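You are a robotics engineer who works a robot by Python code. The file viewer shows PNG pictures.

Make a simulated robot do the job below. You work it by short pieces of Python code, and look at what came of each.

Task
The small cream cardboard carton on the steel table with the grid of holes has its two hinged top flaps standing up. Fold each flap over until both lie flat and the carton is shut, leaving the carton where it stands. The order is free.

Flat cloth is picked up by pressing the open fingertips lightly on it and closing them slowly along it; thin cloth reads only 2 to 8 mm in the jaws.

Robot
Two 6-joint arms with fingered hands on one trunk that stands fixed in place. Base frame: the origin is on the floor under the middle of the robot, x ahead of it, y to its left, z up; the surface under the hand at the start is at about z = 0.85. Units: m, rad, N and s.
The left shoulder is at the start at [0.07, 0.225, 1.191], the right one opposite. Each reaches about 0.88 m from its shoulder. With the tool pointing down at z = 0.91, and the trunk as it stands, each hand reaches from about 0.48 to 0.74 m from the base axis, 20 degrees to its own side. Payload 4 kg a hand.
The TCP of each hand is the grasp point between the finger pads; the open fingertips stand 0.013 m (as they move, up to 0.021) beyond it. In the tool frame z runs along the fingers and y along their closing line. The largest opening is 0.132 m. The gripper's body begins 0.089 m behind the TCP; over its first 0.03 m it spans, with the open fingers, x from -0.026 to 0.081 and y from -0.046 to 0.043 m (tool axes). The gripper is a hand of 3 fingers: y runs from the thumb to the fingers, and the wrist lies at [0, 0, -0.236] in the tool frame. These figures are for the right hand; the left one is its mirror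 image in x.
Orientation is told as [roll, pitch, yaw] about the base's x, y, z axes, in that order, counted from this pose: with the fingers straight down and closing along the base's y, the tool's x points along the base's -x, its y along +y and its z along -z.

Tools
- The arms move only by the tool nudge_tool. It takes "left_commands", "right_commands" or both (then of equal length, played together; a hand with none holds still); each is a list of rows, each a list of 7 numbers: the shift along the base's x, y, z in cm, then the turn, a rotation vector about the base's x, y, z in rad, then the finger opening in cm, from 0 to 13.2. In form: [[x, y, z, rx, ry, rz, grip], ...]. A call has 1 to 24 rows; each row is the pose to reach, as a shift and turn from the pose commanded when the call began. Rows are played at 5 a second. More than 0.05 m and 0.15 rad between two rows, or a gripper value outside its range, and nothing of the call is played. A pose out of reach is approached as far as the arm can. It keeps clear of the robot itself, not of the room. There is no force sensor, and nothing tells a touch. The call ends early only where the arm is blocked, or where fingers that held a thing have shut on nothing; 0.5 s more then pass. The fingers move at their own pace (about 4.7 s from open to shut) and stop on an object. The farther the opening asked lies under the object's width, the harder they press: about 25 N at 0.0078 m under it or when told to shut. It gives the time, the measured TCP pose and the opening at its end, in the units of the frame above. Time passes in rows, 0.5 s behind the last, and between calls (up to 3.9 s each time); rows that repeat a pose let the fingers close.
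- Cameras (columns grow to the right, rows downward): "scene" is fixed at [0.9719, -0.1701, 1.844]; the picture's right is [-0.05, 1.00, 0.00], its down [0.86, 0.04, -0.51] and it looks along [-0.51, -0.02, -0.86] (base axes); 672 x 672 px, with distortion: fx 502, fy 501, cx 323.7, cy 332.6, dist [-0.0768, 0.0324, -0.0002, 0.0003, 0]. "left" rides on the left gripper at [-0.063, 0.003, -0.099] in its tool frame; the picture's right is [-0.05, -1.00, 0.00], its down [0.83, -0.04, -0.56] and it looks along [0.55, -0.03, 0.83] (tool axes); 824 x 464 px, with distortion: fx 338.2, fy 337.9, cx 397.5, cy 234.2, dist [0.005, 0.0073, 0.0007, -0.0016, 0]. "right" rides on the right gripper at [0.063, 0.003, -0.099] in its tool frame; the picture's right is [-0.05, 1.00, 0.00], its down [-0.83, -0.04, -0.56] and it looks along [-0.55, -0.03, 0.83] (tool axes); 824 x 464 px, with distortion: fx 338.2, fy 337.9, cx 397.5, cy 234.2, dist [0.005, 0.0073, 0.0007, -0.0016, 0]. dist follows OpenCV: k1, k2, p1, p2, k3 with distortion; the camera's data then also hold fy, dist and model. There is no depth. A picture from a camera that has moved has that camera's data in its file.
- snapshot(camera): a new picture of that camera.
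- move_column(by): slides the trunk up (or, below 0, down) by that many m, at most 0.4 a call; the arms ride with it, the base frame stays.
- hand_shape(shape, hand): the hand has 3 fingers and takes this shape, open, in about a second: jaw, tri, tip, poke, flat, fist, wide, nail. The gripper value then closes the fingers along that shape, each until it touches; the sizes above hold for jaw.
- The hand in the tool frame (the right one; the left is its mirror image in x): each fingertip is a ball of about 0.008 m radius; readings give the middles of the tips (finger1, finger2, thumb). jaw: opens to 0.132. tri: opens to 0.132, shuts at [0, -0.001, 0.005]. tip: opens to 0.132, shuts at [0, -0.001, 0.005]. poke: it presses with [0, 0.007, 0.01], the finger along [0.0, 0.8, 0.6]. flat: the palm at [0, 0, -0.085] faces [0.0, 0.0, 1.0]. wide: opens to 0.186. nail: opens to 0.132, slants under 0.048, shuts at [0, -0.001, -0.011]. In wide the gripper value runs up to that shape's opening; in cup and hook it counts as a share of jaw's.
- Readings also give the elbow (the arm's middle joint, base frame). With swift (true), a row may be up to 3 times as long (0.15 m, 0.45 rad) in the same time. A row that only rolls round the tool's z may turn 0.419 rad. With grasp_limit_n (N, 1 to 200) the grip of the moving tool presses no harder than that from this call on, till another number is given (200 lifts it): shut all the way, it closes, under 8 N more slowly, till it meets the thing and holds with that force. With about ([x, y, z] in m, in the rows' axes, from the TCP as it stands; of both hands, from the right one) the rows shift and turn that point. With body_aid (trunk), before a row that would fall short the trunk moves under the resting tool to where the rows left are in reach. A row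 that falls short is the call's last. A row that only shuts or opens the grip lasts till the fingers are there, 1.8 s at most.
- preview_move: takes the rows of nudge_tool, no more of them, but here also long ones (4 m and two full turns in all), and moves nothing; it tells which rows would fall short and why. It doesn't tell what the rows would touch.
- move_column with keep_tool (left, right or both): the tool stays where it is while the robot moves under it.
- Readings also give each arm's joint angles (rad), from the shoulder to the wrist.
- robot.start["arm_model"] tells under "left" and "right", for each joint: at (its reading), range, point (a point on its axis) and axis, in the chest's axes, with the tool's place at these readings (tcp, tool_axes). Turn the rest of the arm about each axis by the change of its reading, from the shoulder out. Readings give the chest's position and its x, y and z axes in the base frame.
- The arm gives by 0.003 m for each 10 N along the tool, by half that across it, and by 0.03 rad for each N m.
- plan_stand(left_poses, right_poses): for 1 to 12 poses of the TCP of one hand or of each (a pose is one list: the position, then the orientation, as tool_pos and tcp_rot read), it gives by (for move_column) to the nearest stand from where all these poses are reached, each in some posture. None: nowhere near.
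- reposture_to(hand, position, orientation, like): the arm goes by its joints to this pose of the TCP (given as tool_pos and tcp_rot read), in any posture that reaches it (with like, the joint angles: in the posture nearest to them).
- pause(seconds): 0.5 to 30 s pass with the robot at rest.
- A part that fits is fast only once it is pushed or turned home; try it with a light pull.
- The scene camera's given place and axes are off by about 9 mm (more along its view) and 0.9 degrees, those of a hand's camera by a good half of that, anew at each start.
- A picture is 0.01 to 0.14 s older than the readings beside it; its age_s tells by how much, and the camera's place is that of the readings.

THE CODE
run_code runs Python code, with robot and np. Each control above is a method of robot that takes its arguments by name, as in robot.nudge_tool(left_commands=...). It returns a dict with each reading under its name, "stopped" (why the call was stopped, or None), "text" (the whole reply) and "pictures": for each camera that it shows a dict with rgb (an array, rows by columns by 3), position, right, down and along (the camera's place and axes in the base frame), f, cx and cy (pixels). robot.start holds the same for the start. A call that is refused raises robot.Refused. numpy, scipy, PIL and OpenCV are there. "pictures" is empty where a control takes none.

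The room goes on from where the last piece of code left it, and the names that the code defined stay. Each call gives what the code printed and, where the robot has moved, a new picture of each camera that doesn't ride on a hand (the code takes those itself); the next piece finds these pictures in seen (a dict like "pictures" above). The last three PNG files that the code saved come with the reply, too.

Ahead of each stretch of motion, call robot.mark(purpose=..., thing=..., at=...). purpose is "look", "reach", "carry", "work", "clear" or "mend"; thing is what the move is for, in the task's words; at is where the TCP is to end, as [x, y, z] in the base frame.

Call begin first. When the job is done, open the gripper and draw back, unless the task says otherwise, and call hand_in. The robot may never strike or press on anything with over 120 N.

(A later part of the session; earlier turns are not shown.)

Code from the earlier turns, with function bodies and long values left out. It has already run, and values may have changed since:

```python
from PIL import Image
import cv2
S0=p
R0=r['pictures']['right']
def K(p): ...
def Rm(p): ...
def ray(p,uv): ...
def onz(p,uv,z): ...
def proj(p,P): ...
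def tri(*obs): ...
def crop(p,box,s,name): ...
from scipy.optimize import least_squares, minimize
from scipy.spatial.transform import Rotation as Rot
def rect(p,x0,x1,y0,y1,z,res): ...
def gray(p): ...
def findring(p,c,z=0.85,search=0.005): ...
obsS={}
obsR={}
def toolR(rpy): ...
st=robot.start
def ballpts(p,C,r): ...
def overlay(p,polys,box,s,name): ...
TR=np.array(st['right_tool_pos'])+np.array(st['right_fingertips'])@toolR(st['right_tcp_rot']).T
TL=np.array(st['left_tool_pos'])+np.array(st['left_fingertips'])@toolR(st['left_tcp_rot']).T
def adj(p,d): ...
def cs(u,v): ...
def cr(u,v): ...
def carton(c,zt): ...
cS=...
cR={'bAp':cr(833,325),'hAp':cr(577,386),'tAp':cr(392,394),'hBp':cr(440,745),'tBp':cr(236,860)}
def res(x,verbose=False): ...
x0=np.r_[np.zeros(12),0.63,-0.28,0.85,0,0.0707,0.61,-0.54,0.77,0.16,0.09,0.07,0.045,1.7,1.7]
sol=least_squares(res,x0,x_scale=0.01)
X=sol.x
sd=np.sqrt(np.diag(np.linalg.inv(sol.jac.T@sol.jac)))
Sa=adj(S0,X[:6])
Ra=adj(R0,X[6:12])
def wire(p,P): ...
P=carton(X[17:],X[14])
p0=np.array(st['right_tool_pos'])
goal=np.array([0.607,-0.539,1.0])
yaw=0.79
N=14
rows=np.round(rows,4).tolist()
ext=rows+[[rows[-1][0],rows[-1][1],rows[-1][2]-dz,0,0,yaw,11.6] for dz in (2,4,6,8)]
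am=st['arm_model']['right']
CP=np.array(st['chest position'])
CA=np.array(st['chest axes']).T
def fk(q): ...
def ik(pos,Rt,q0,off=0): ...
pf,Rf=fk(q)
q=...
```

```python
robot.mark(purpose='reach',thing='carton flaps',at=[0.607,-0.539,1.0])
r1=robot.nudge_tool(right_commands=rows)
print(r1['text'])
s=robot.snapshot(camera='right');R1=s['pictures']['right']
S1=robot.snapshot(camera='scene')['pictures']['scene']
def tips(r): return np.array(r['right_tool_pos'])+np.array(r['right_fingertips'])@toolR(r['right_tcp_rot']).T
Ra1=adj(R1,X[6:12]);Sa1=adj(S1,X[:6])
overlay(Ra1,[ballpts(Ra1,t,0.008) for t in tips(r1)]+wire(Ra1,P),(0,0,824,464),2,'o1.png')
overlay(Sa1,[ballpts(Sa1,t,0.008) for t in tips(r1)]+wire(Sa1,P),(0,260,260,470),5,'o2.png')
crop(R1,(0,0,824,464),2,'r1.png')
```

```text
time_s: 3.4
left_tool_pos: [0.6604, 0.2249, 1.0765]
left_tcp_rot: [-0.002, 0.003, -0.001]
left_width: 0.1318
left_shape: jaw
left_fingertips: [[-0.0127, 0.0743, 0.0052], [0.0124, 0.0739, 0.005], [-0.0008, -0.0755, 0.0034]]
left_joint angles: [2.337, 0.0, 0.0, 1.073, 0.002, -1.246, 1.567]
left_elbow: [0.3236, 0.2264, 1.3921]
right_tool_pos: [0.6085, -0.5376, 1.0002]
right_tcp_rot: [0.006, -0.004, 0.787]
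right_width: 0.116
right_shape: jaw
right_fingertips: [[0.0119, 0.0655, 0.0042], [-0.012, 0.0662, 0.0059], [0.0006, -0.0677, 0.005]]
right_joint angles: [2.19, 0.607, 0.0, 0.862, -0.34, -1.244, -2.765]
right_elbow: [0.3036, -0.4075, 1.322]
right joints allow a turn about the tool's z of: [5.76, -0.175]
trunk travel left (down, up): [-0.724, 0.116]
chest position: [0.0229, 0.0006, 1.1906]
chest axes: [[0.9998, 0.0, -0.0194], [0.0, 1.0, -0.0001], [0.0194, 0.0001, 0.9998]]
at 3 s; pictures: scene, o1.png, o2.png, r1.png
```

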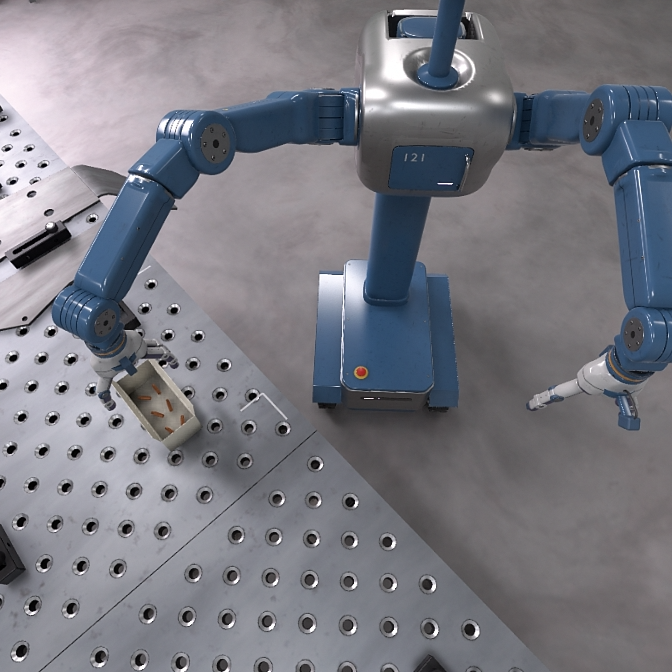

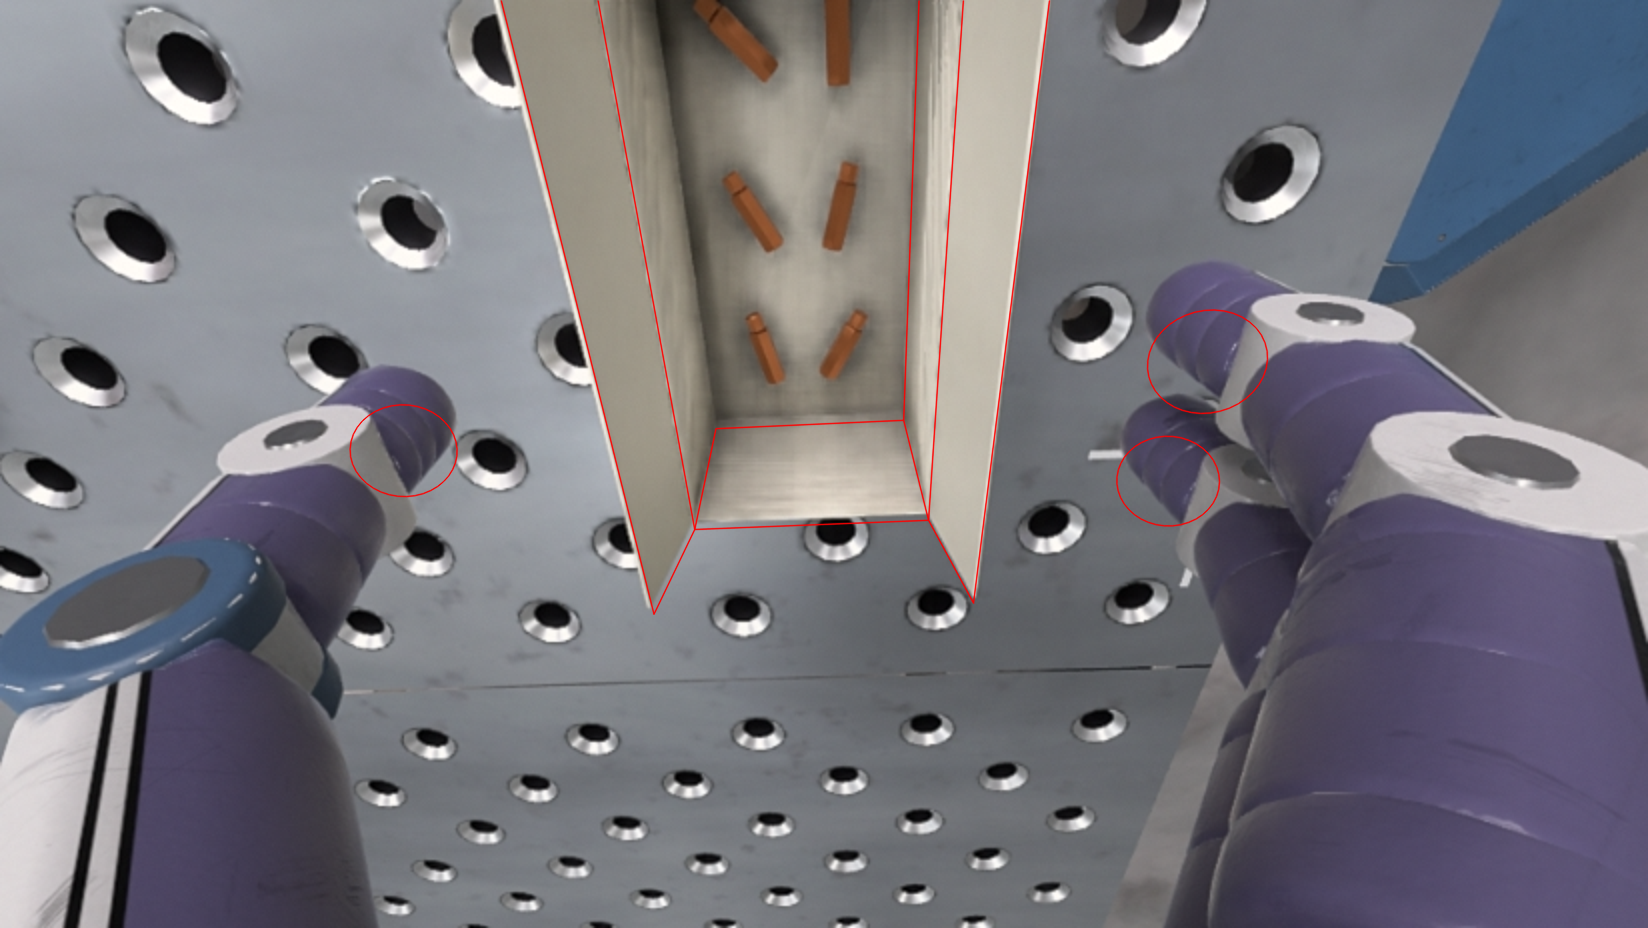

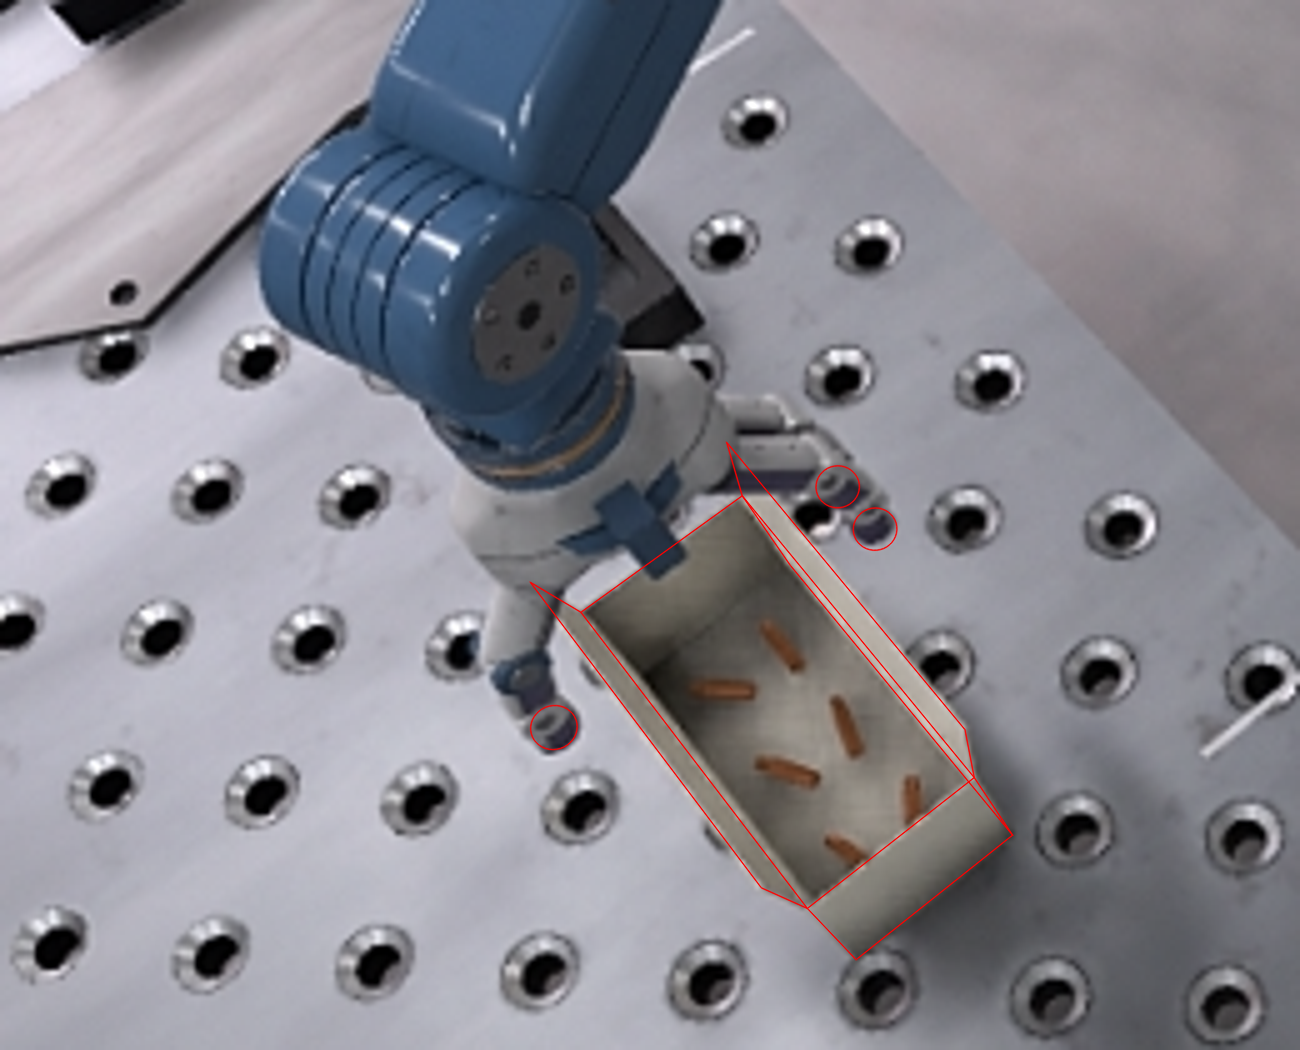

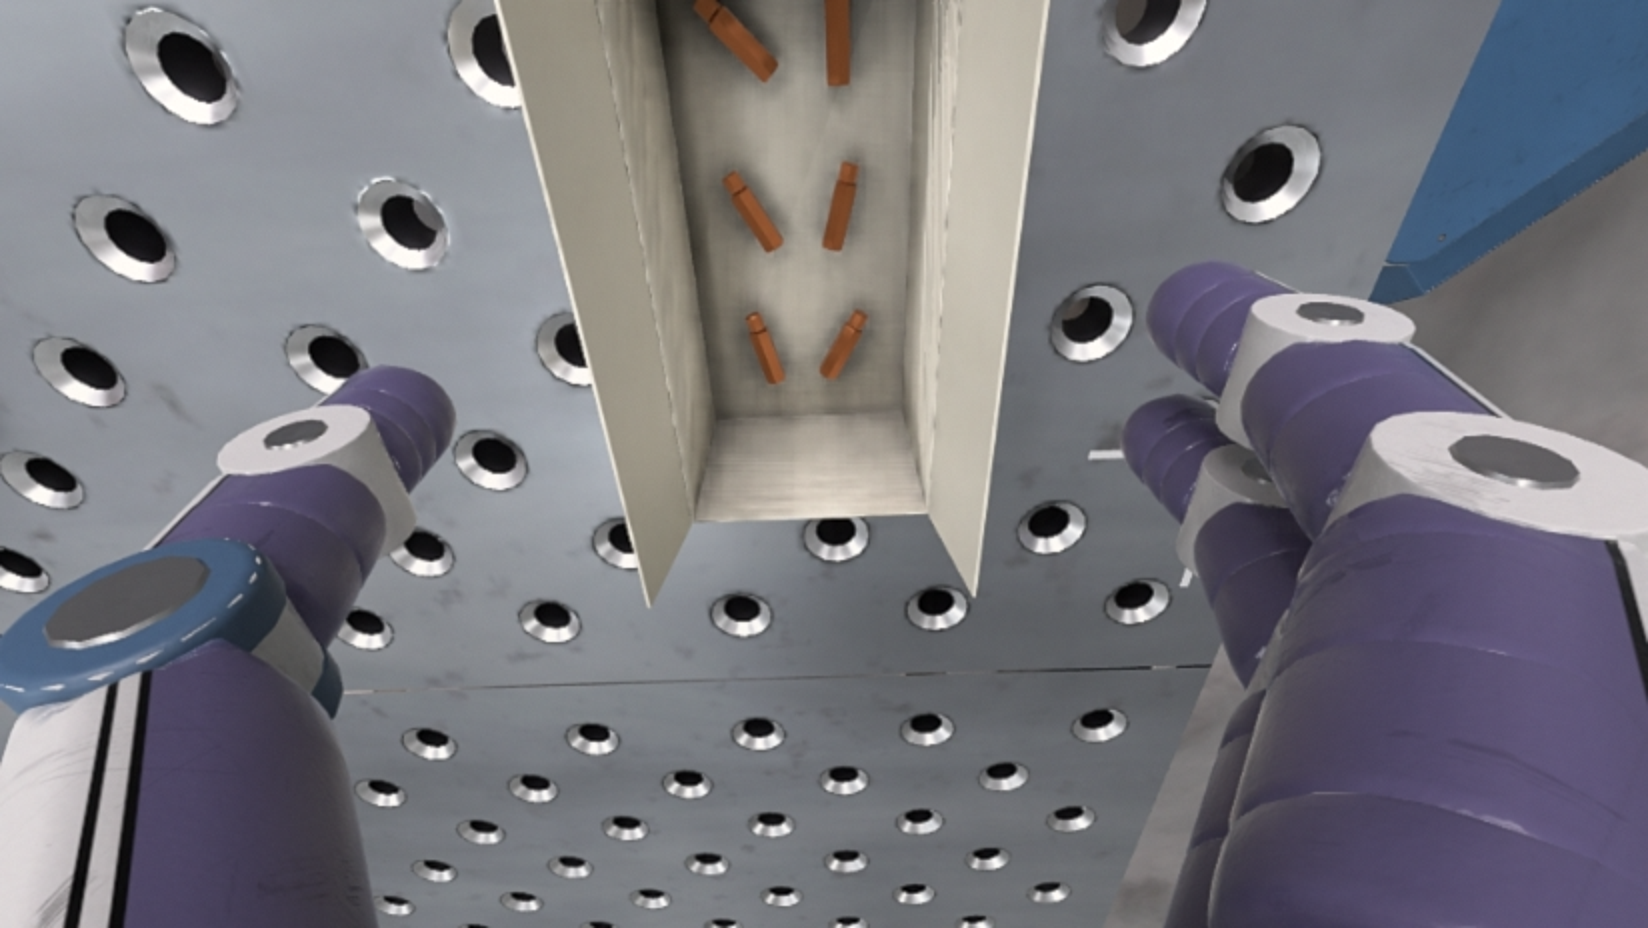

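```python
gx,gy,gz,ga,gs=X[12:17]
def GG(ids,g):
    gx,gy,gz,ga,gs=g
    I=np.array(ids,float)*gs;return np.stack([gx+I[:,0]*np.cos(ga)-I[:,1]*np.sin(ga),gy+I[:,0]*np.sin(ga)+I[:,1]*np.cos(ga),np.full(len(I),gz)],1)
allids=[(i,j) for i in range(-6,9) for j in range(-10,5)]
GA=GG(allids,X[12:17])
obsR1={}
for uv in [(181,66),(124,238),(402,223),(79,372),(42,479),(490,460),(549,621),(741,614),(936,608),(1051,527),(1137,601),(1092,322),(1270,174),(428,743),(593,738),(758,733),(927,729),(1100,724),(686,783),(845,780),(1005,776),(531,788)]:
    c=onz(Ra1,(uv[0]/2-.25,uv[1]/2-.25),gz);k=np.argmin(np.linalg.norm(GA-c,axis=1))
    q,f=findring(Ra1,c,gz,0.002);obsR1[allids[k]]=proj(Ra1,[q[0],q[1],gz])[0]
c2=lambda u,v:(u/2-.25,v/2-.25)
cR1={'tBp':c2(649,607),'hBp':c2(695,521),'hAp':c2(929,513),'tAp':c2(976,597)}
T1=tips(r1)
def linedist(p,A,B,uv):
    o,d=ray(p,uv);n=np.cross(A-o,B-o);n/=np.linalg.norm(n);return d@n*p['f']
def res2(x,verbose=False):
    r=[res(x[:26],verbose)]
    R=adj(adj(R1,x[6:12]),x[26:32]);Pc=carton(x[17:26],x[14]);S=adj(S0,x[:6])
    rr=[((proj(R,GG(list(obsR1),x[12:17]))-np.array(list(obsR1.values())))/0.4).ravel(),((proj(R,[Pc[k] for k in cR1])-np.array(list(cR1.values())))/0.7).ravel(),
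        np.array([linedist(R,Pc['tBp'],Pc['tBm'],c2(497,2)),linedist(R,Pc['tAp'],Pc['tAm'],c2(1048,2))])/0.7,
        ((proj(S,T1[1:])-np.array([(873/5-.4,260+525/5-.4),(553/5-.4,260+731/5-.4)]))/1.2).ravel(),
        x[26:29]/0.0008,x[29:32]/0.002]
    if verbose:
        for q in rr: print(np.round(np.sqrt(np.mean(np.square(q))),2),end=' ')
    return np.concatenate(r+rr)
sol=least_squares(res2,np.r_[X[:26],np.zeros(6)],x_scale=0.01,loss='soft_l1',f_scale=3);X2=sol.x;res2(X2,True)
sd=np.sqrt(np.diag(np.linalg.inv(sol.jac.T@sol.jac)))
print();print(X2[:6],X2[6:12],sd[6:12],X2[12:17],X2[17:26],sd[12:26],X2[26:],sep='\n')
Rb=adj(R1,X2[6:12])
overlay(Rb,[ballpts(Rb,t,0.008) for t in T1]+wire(adj(Rb,X2[26:]),carton(X2[17:26],X2[14])),(0,0,824,464),2,'o1.png')
```

```text
0.32 0.39 1.0 0.63 0.53 0.46 1.05 1.06 2.1 1.29 0.78 0.6 0.13 0.58 0.8 0.49 
[-0.0028  0.0024  0.0027 -0.0116 -0.0082  0.0083]
[ 0.0026  0.0033  0.0058  0.0025 -0.0174 -0.0045]
[0.0012 0.0023 0.0019 0.0012 0.0019 0.0025]
[ 0.6346 -0.2843  0.8465  0.0032  0.071 ]
[ 0.6071 -0.5395  0.7887  0.1688  0.0787  0.0686  0.0398  1.7522  1.7594]
[0.0013 0.0011 0.003  0.003  0.0002 0.0012 0.0013 0.0035 0.0008 0.0005
 0.0004 0.0005 0.0101 0.0125]
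[ 0.0006  0.0007  0.0006 -0.0005 -0.0012 -0.0011]
at 3 s; pictures: o1.png
```

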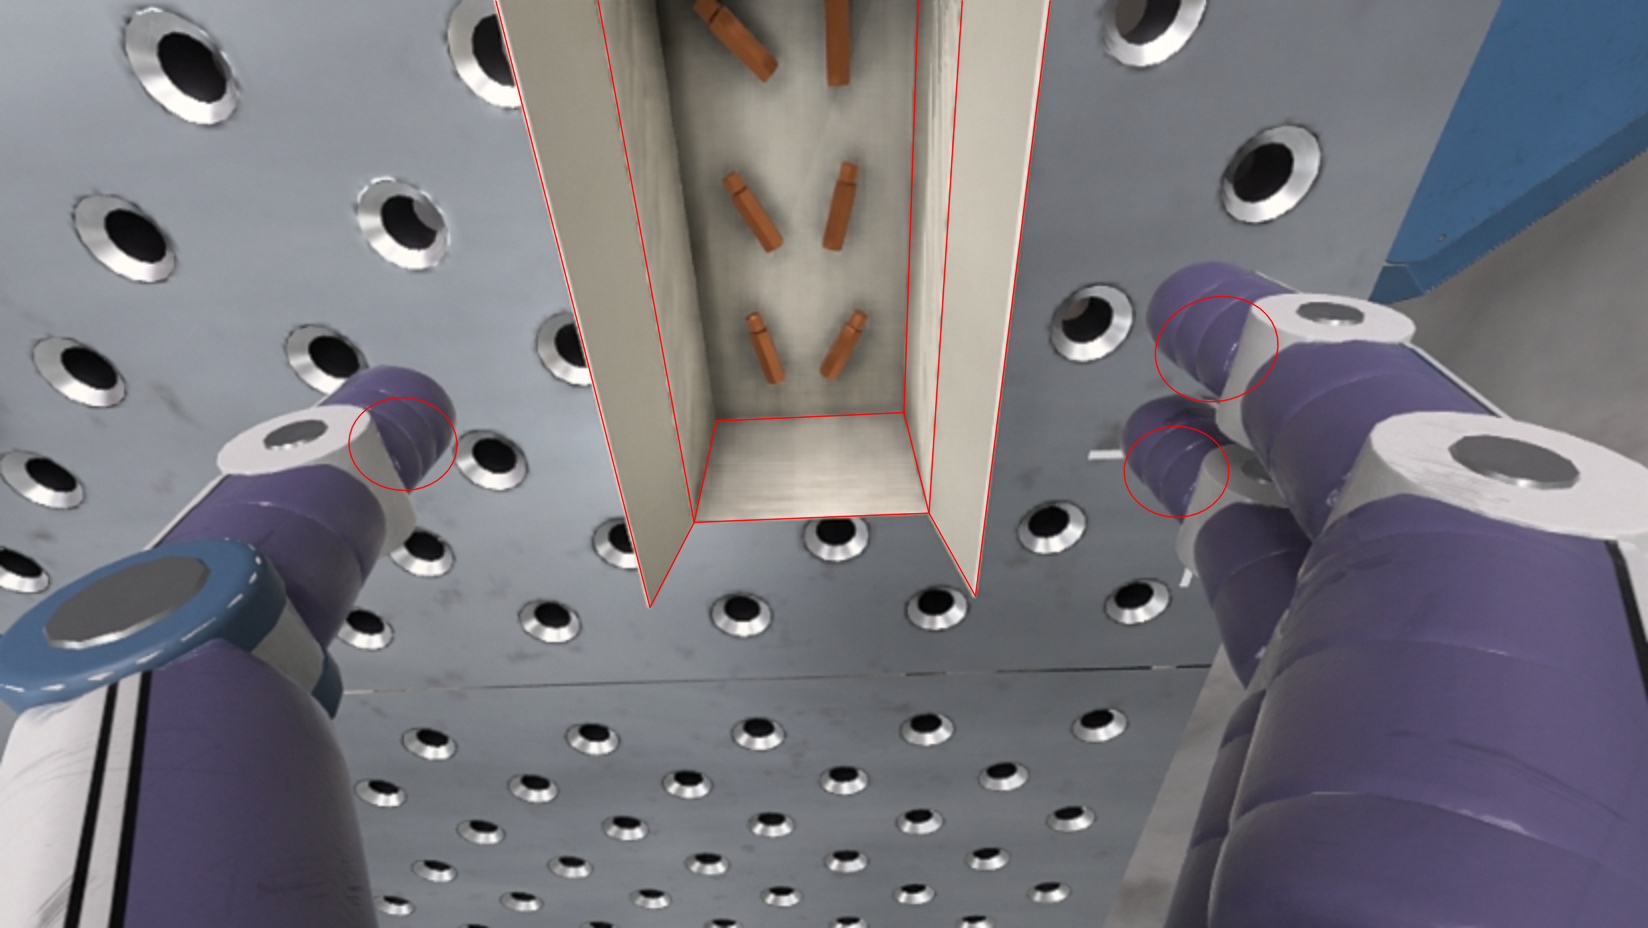

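```python
robot.mark(purpose='work',thing='carton flaps',at=[0.607,-0.539,0.948])
dz=[-0.8,-2.0,-3.3,-4.4,-5.0];g=[11.6,11.6,11.2,10.7,10.2]
rows=[[0,0,a_,0,0,0,b_] for a_,b_ in zip(dz,g)]
for k,w in enumerate(np.linspace(9.7,4.2,12)):
    rows.append([0,0,-5.0-(0.1*(k-9) if k>9 else 0),0,0,0,float(w)])
r2=robot.nudge_tool(right_commands=rows,grasp_limit_n=10)
def show(r): print(r['stopped'],*[l for l in r['text'].split('\n') if not l.startswith(('left','chest','trunk'))],sep='\n')
show(r2)
R2=robot.snapshot(camera='right')['pictures']['right'];S2=robot.snapshot(camera='scene')['pictures']['scene']
def cam(Rk): return adj(adj(Rk,X2[6:12]),X2[26:])
c=X2[17:26].copy();c[7:]=np.radians(52)
overlay(cam(R2),[ballpts(cam(R2),t,0.008) for t in tips(r2)]+wire(cam(R2),carton(c,X2[14])),(0,0,824,464),2,'o1.png')
crop(R2,(0,0,824,464),2,'r2.png');crop(S2,(40,290,240,470),5,'s2.png')
```

```text
None
time_s: 10.2
right_tool_pos: [0.6075, -0.5391, 0.9495]
right_tcp_rot: [0.007, -0.006, 0.786]
right_width: 0.0413
right_shape: jaw
right_fingertips: [[0.0119, 0.0279, 0.0056], [-0.0124, 0.0291, 0.0054], [0.0, -0.0299, 0.004]]
right_joint angles: [2.107, 0.618, 0.0, 0.888, -0.312, -1.141, -2.777]
right_elbow: [0.3086, -0.4128, 1.2963]
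right joints allow a turn about the tool's z of: [5.76, -0.175]
at 10 s; pictures: scene, o1.png, r2.png, s2.png
```

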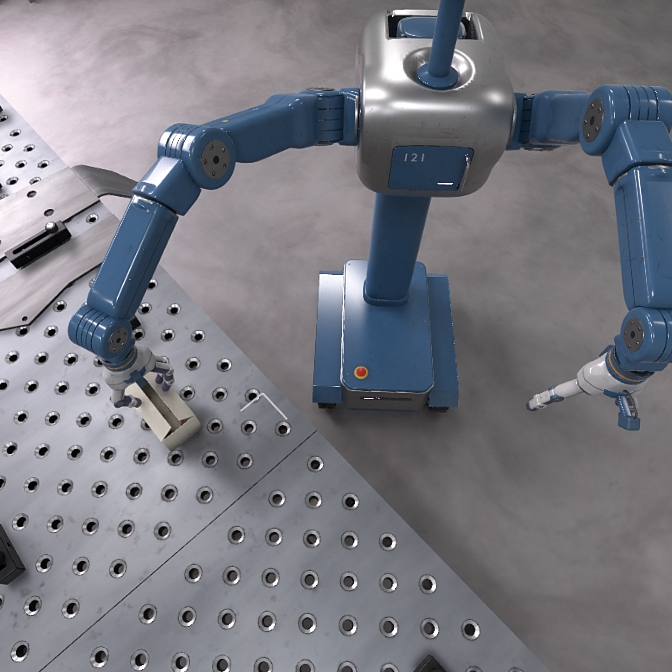

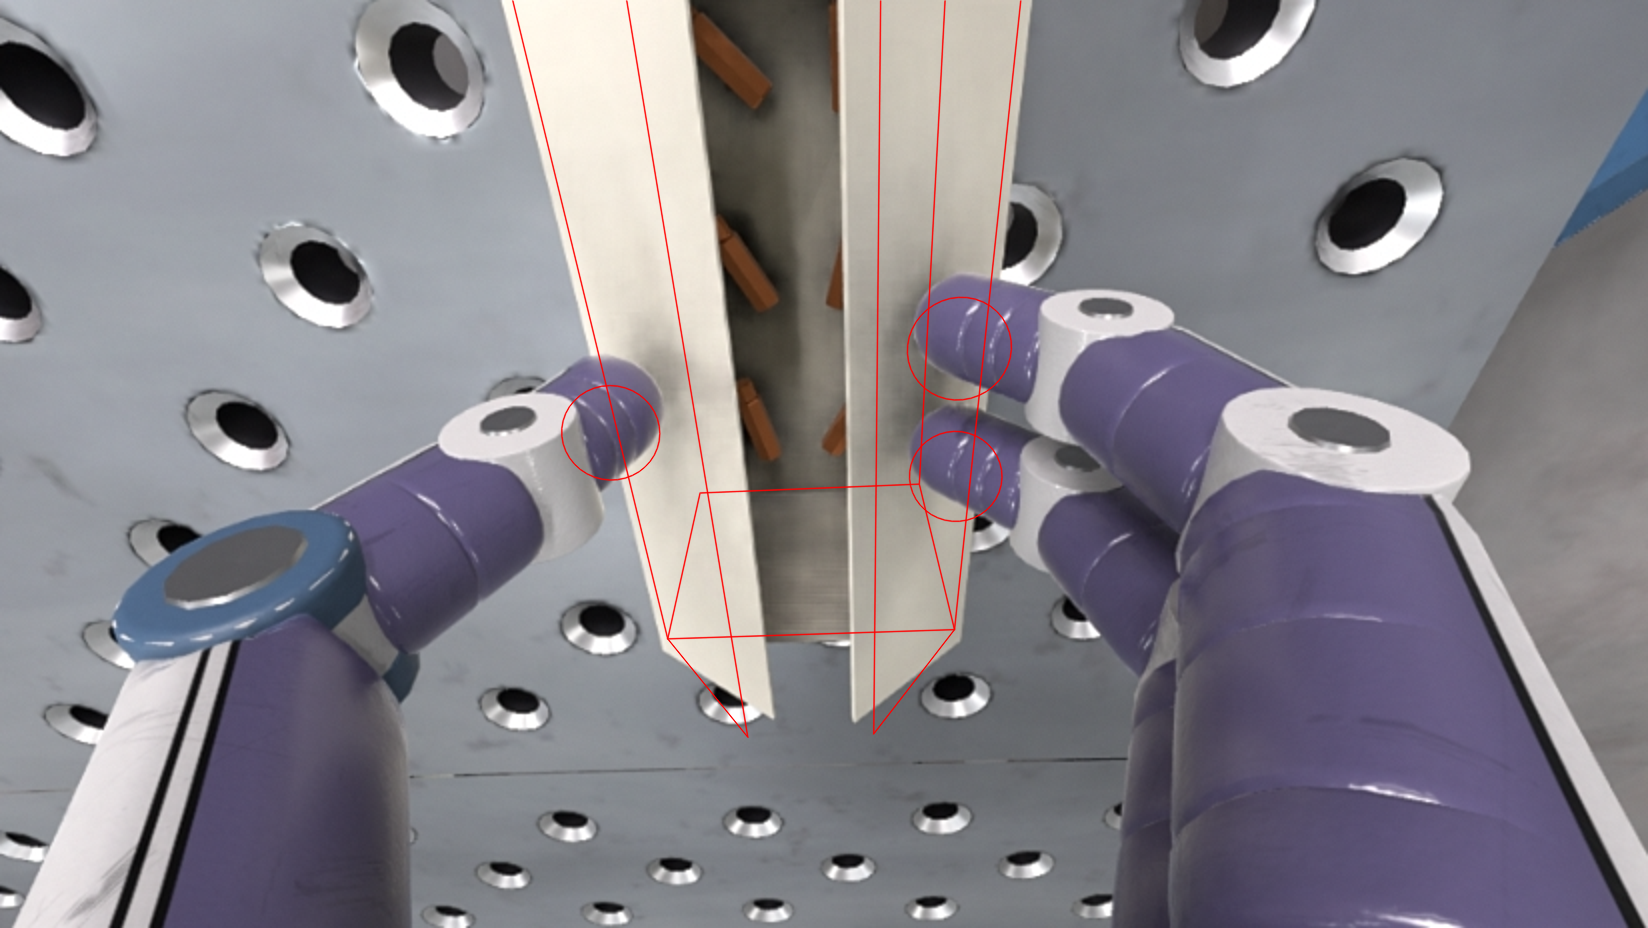

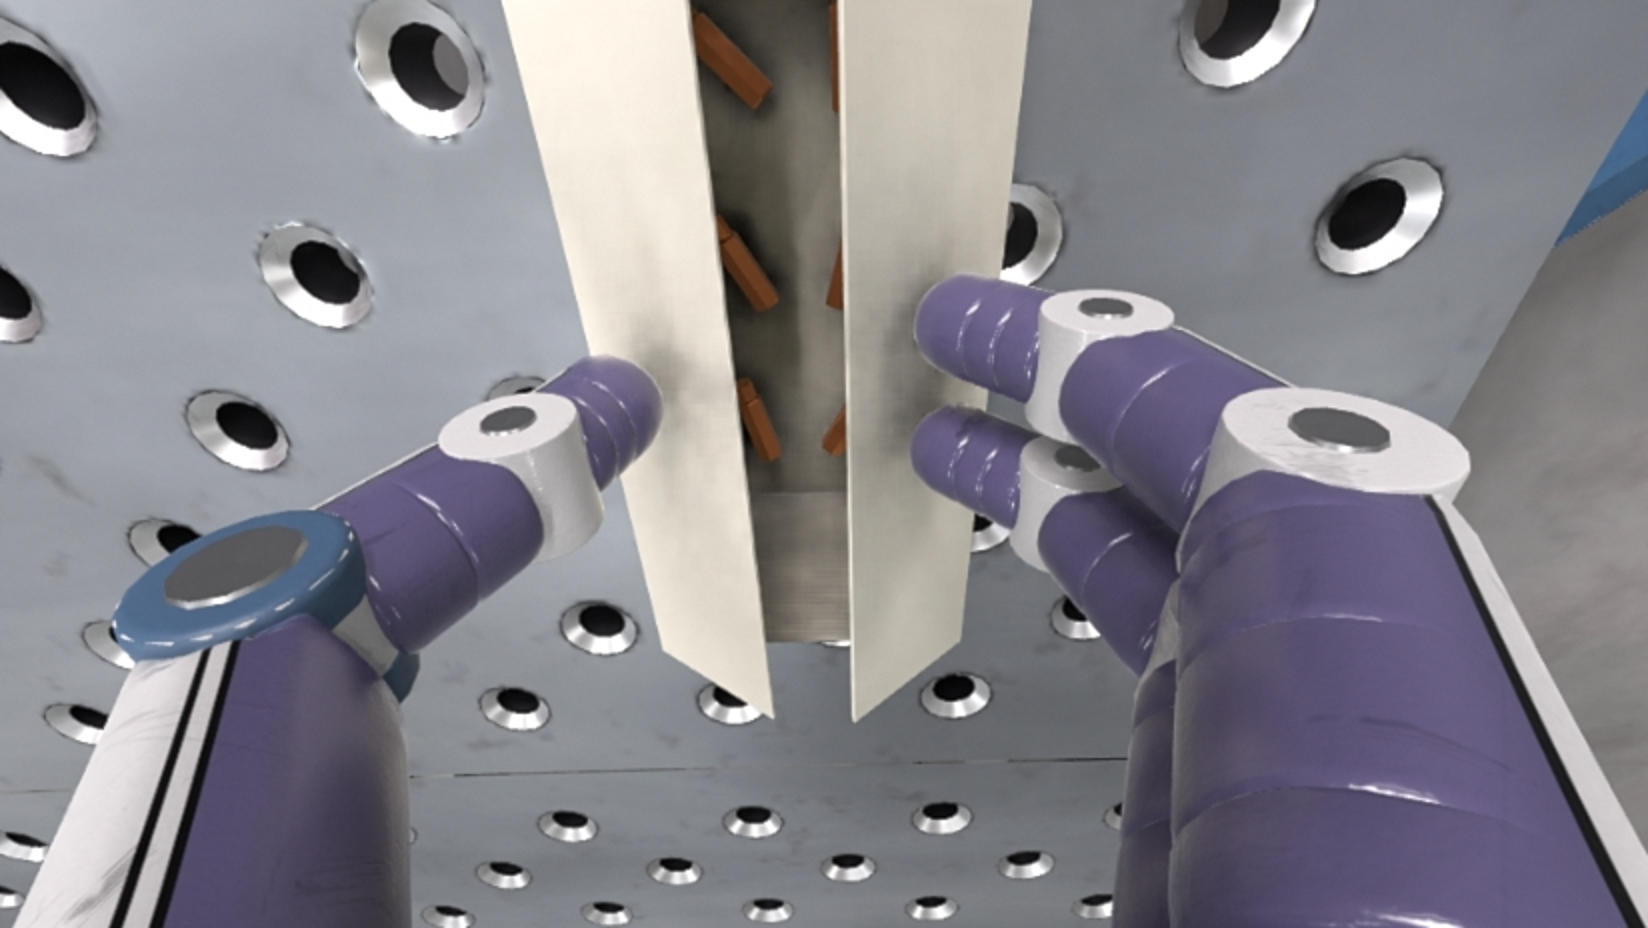

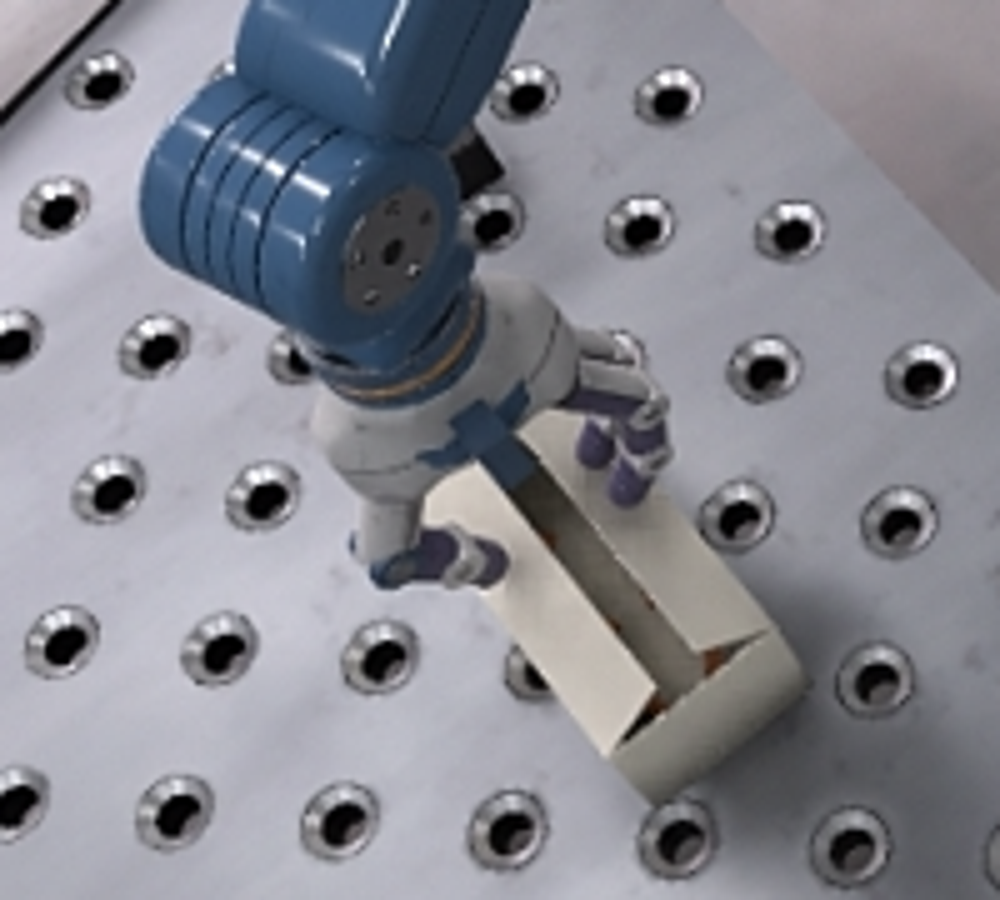

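```python
GA=GG(allids,X2[12:17]);gz=X2[14]
def refine(Rk,uvs):
    C0=cam(Rk);ob={}
    for uv in uvs:
        c=onz(C0,c2(*uv),gz);k=np.argmin(np.linalg.norm(GA-c,axis=1))
        q,f=findring(C0,c,gz,0.002);ob[allids[k]]=proj(C0,[q[0],q[1],gz])[0]
    f=lambda d:np.r_[((proj(adj(C0,d),GG(list(ob),X2[12:17]))-np.array(list(ob.values())))/0.4).ravel(),d[:3]/0.002,d[3:]/0.005]
    s=least_squares(f,np.zeros(6),x_scale=0.01,loss='soft_l1');print('cam',s.x,np.sqrt(np.mean(s.fun**2)))
    return adj(C0,s.x)
C2=refine(R2,[(420,68),(315,275),(237,430),(598,627),(515,708),(955,695),(1379,215),(608,825),(752,821),(914,816),(534,874),(673,870),(847,867),(1003,863),(447,916),(605,912),(767,909),(931,907)])
print(C2['position'],cam(R2)['position'])
o2={'tBp':c2(774,719),'hBp':c2(664,650),'hAp':c2(961,640),'tAp':c2(854,722)}
def mk(y):
    c=X2[17:26].copy();c[0]+=y[0];c[1]+=y[1];c[2]+=y[2];c[4]+=y[3];c[5]+=y[4];c[6]+=y[5];c[7]=y[6];c[8]=y[7];return c
def f(y):
    Pc=carton(mk(y),gz)
    return np.r_[(proj(C2,[Pc[k] for k in o2])-np.array(list(o2.values()))).ravel()/0.5,
      np.array([linedist(C2,Pc[a_+'p'],Pc[a_+'m'],c2(*uv)) for a_,uv in (('hB',(502,1)),('tB',(689,1)),('tA',(840,1)),('hA',(1032,1)))])/0.5,y[:6]/np.array([.003,.003,.02,.002,.002,.001])]
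s=least_squares(f,np.r_[np.zeros(6),.7,.7],x_scale=.01);print(s.x,np.degrees(s.x[6:]),s.fun);cc=mk(s.x);print(cc,gz+cc[5])
v=np.array([-np.sin(cc[2]),np.cos(cc[2]),0])
for t,an in zip(tips(r2),(cc[7],cc[7],cc[8])):
    vv=(t-np.r_[cc[:2],0])@v;zz=t[2]-gz-cc[5];dv=abs(vv)-cc[4]/2
    print(vv,zz,'normal dist',dv*np.sin(an)+zz*np.cos(an),'s',-dv*np.cos(an)+zz*np.sin(an))
```

```text
cam [ 0.0001 -0.0013  0.0014  0.0009 -0.0013  0.0004] 11.654743792558733
[ 0.5627 -0.5755  1.0419] [ 0.5629 -0.5754  1.0438]
[ 0.0005  0.0008 -0.0005  0.0021  0.0008 -0.0008  0.6806  0.6275] [38.9963 35.9527] [ 1.237  -0.4018 -0.2954 -0.4407 -0.2553  0.2956 -0.5683  0.3943 -0.5416
  0.9539 -0.1162 -0.4169  0.157   0.2816 -0.0273  1.0502  0.3962 -0.8217]
[ 0.6075 -0.5386  0.7881  0.1688  0.0808  0.0694  0.0389  0.6806  0.6275] 0.9159438033849618
0.027641424647721517 0.02808032992979838 normal dist 0.01380928951172845 s 0.027568327759362604
0.028788505760976007 0.028434520335320804 normal dist 0.01480638593154857 s 0.026899713780050776
-0.030193429189660254 0.029347072089295115 normal dist 0.017777350139021174 s 0.025474086129387386
at 10 s; pictures: none, as the robot has not moved
```

```python
Sb=adj(S2,X2[:6])
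s5=lambda u,v:(40+(u+.5)/5-.5,290+(v+.5)/5-.5)
for nm,ur,us,t in zip(('f1','f2','th'),((964,323),(955,450),(612,402)),((595,450),(627,488),(488,560)),tips(r2)):
    Pt,e=tri((C2,c2(*ur)),(Sb,s5(*us)));print(nm,Pt,e,Pt-t)
th=np.linspace(0,2*np.pi,40)
rings=[proj(C2,g_+0.016*np.stack([np.cos(th),np.sin(th),0*th],1)) for g_ in GA if ((g_-C2['position'])@C2['along'])/np.linalg.norm(g_-C2['position'])>0.6]
overlay(C2,rings+wire(C2,carton(cc,gz))+[ballpts(C2,t,0.008) for t in tips(r2)],(0,0,824,464),2,'o1.png')
overlay(Sb,wire(Sb,carton(cc,gz))+[ballpts(Sb,t,0.008) for t in tips(r2)],(95,345,215,460),9,'o2.png')
```

```text
f1 [ 0.5764 -0.5294  0.9388] [0.0004, 0.0004] [-0.0029 -0.0016 -0.0052]
f2 [ 0.5928 -0.5128  0.94  ] [0.0003, 0.0003] [-0.0029 -0.0031 -0.0044]
th [ 0.6257 -0.5627  0.9391] [0.0004, 0.0004] [-0.003  -0.0025 -0.0062]
at 10 s; pictures: o1.png, o2.png
```

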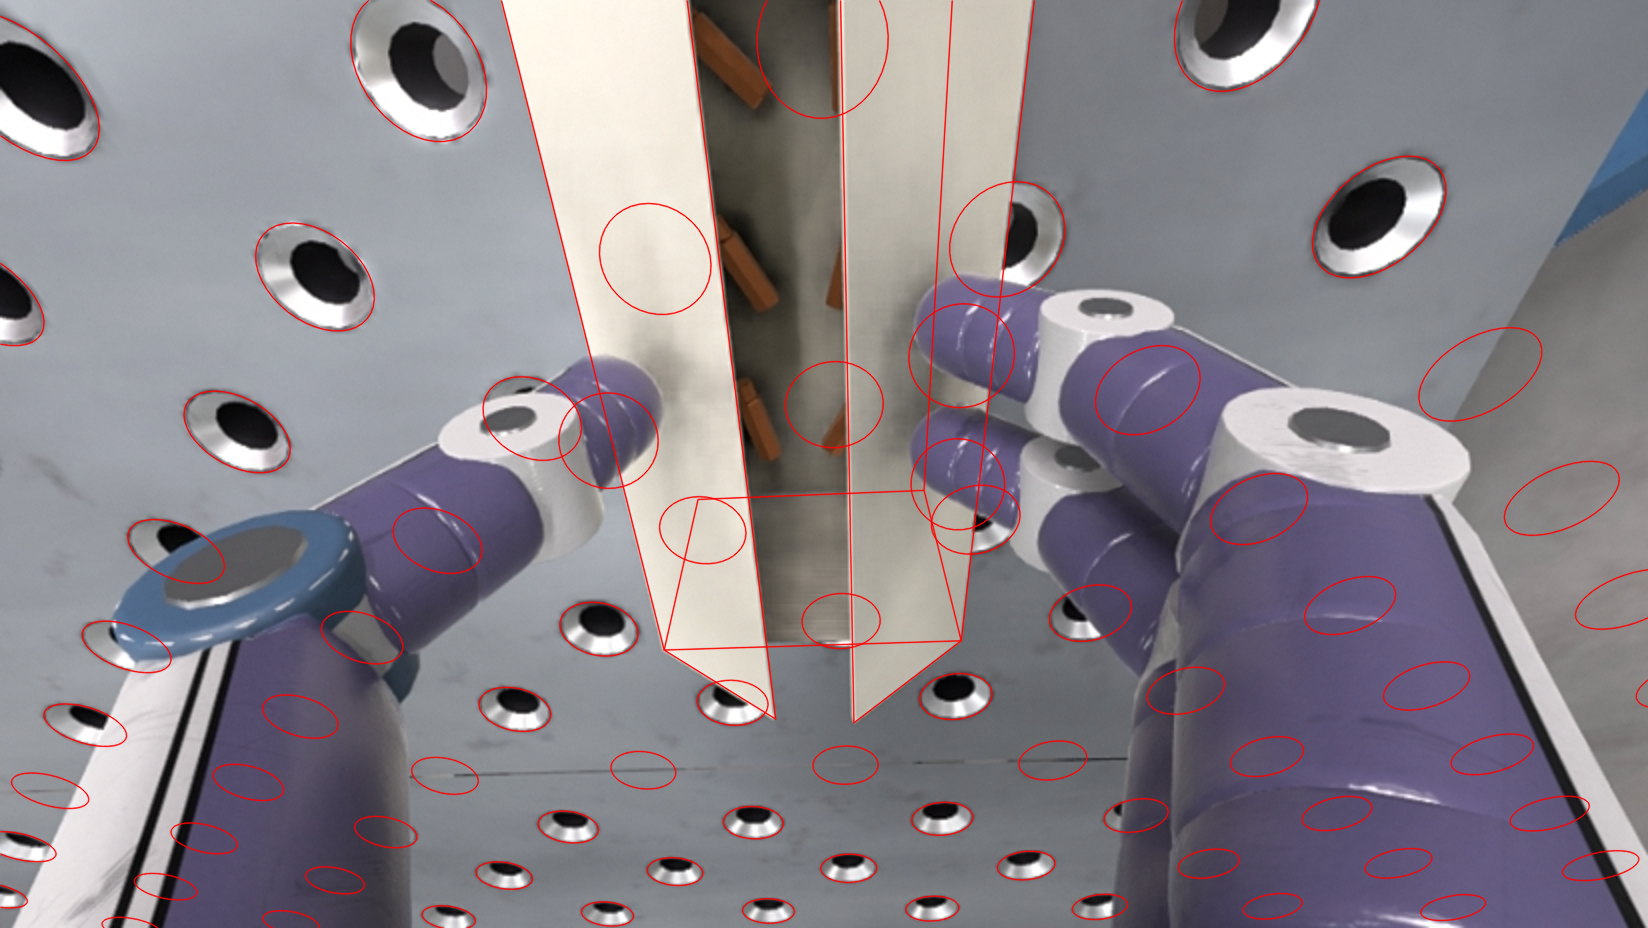

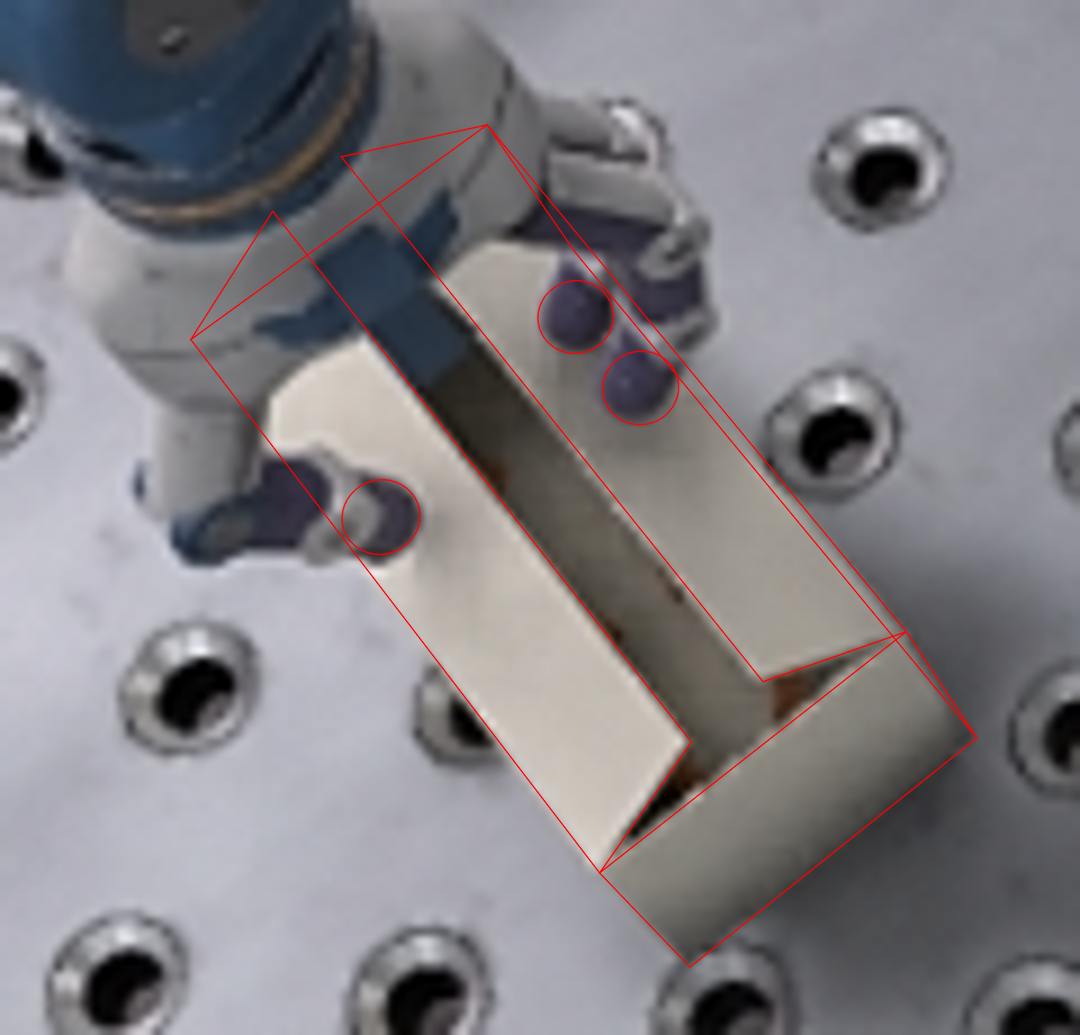

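```python
robot.mark(purpose='work',thing='carton flaps',at=[0.607,-0.539,0.935])
rows=[[0,0,a_,0,0,0,b_] for a_,b_ in zip([-0.15,-0.35,-0.6,-0.85,-1.1,-1.3,-1.4],[3.7,3.2,2.7,2.3,1.9,1.9,1.9])]
r3=robot.nudge_tool(right_commands=rows);show(r3)
R3=robot.snapshot(camera='right')['pictures']['right'];S3=robot.snapshot(camera='scene')['pictures']['scene']
def refine_auto(Rk,ids):
    C0=adj(cam(Rk),np.array([0,-0.0008,0.0008,0,0,0]));ob={}
    for k in ids:
        q,f=findring(C0,GG([k],X2[12:17])[0],gz,0.004);ob[k]=proj(C0,[q[0],q[1],gz])[0]
    f=lambda d:np.r_[((proj(adj(C0,d),GG(list(ob),X2[12:17]))-np.array(list(ob.values())))/0.4).ravel(),d[:3]/0.002,d[3:]/0.005]
    s=least_squares(f,np.zeros(6),x_scale=0.01,loss='soft_l1');print('cam',s.x,np.median(np.abs(s.fun)))
    return adj(C0,s.x)
vis=[allids[np.argmin(np.linalg.norm(GA-onz(C2,c2(*uv),gz),axis=1))] for uv in [(420,68),(315,275),(237,430),(598,627),(515,708),(955,695),(1379,215),(568,825),(752,821),(941,816),(504,874),(675,870),(847,867),(1023,863)]]
C3=refine_auto(R3,vis);print(C3['position']-C2['position'])
c=cc.copy();c[7:]=0
overlay(C3,wire(C3,carton(c,gz)),(200,0,624,400),3,'o1.png')
crop(R3,(200,0,624,400),3,'r3.png');crop(S3,(95,345,215,460),9,'s3.png')
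```

```text
None
time_s: 12.1
right_tool_pos: [0.6053, -0.5382, 0.9368]
right_tcp_rot: [0.007, -0.006, 0.786]
right_width: 0.0179
right_shape: jaw
right_fingertips: [[0.0121, 0.0161, 0.0053], [-0.0124, 0.0175, 0.0058], [0.0002, -0.0175, 0.0038]]
right_joint angles: [2.082, 0.618, 0.0, 0.892, -0.302, -1.115, -2.78]
right_elbow: [0.3164, -0.4127, 1.292]
right joints allow a turn about the tool's z of: [5.76, -0.175]
cam [ 0.0012 -0.0002 -0.      0.0013 -0.0026  0.0012] 0.23739390192968476
[-0.0006  0.0007 -0.0137]
at 12 s; pictures: scene, o1.png, r3.png, s3.png
```

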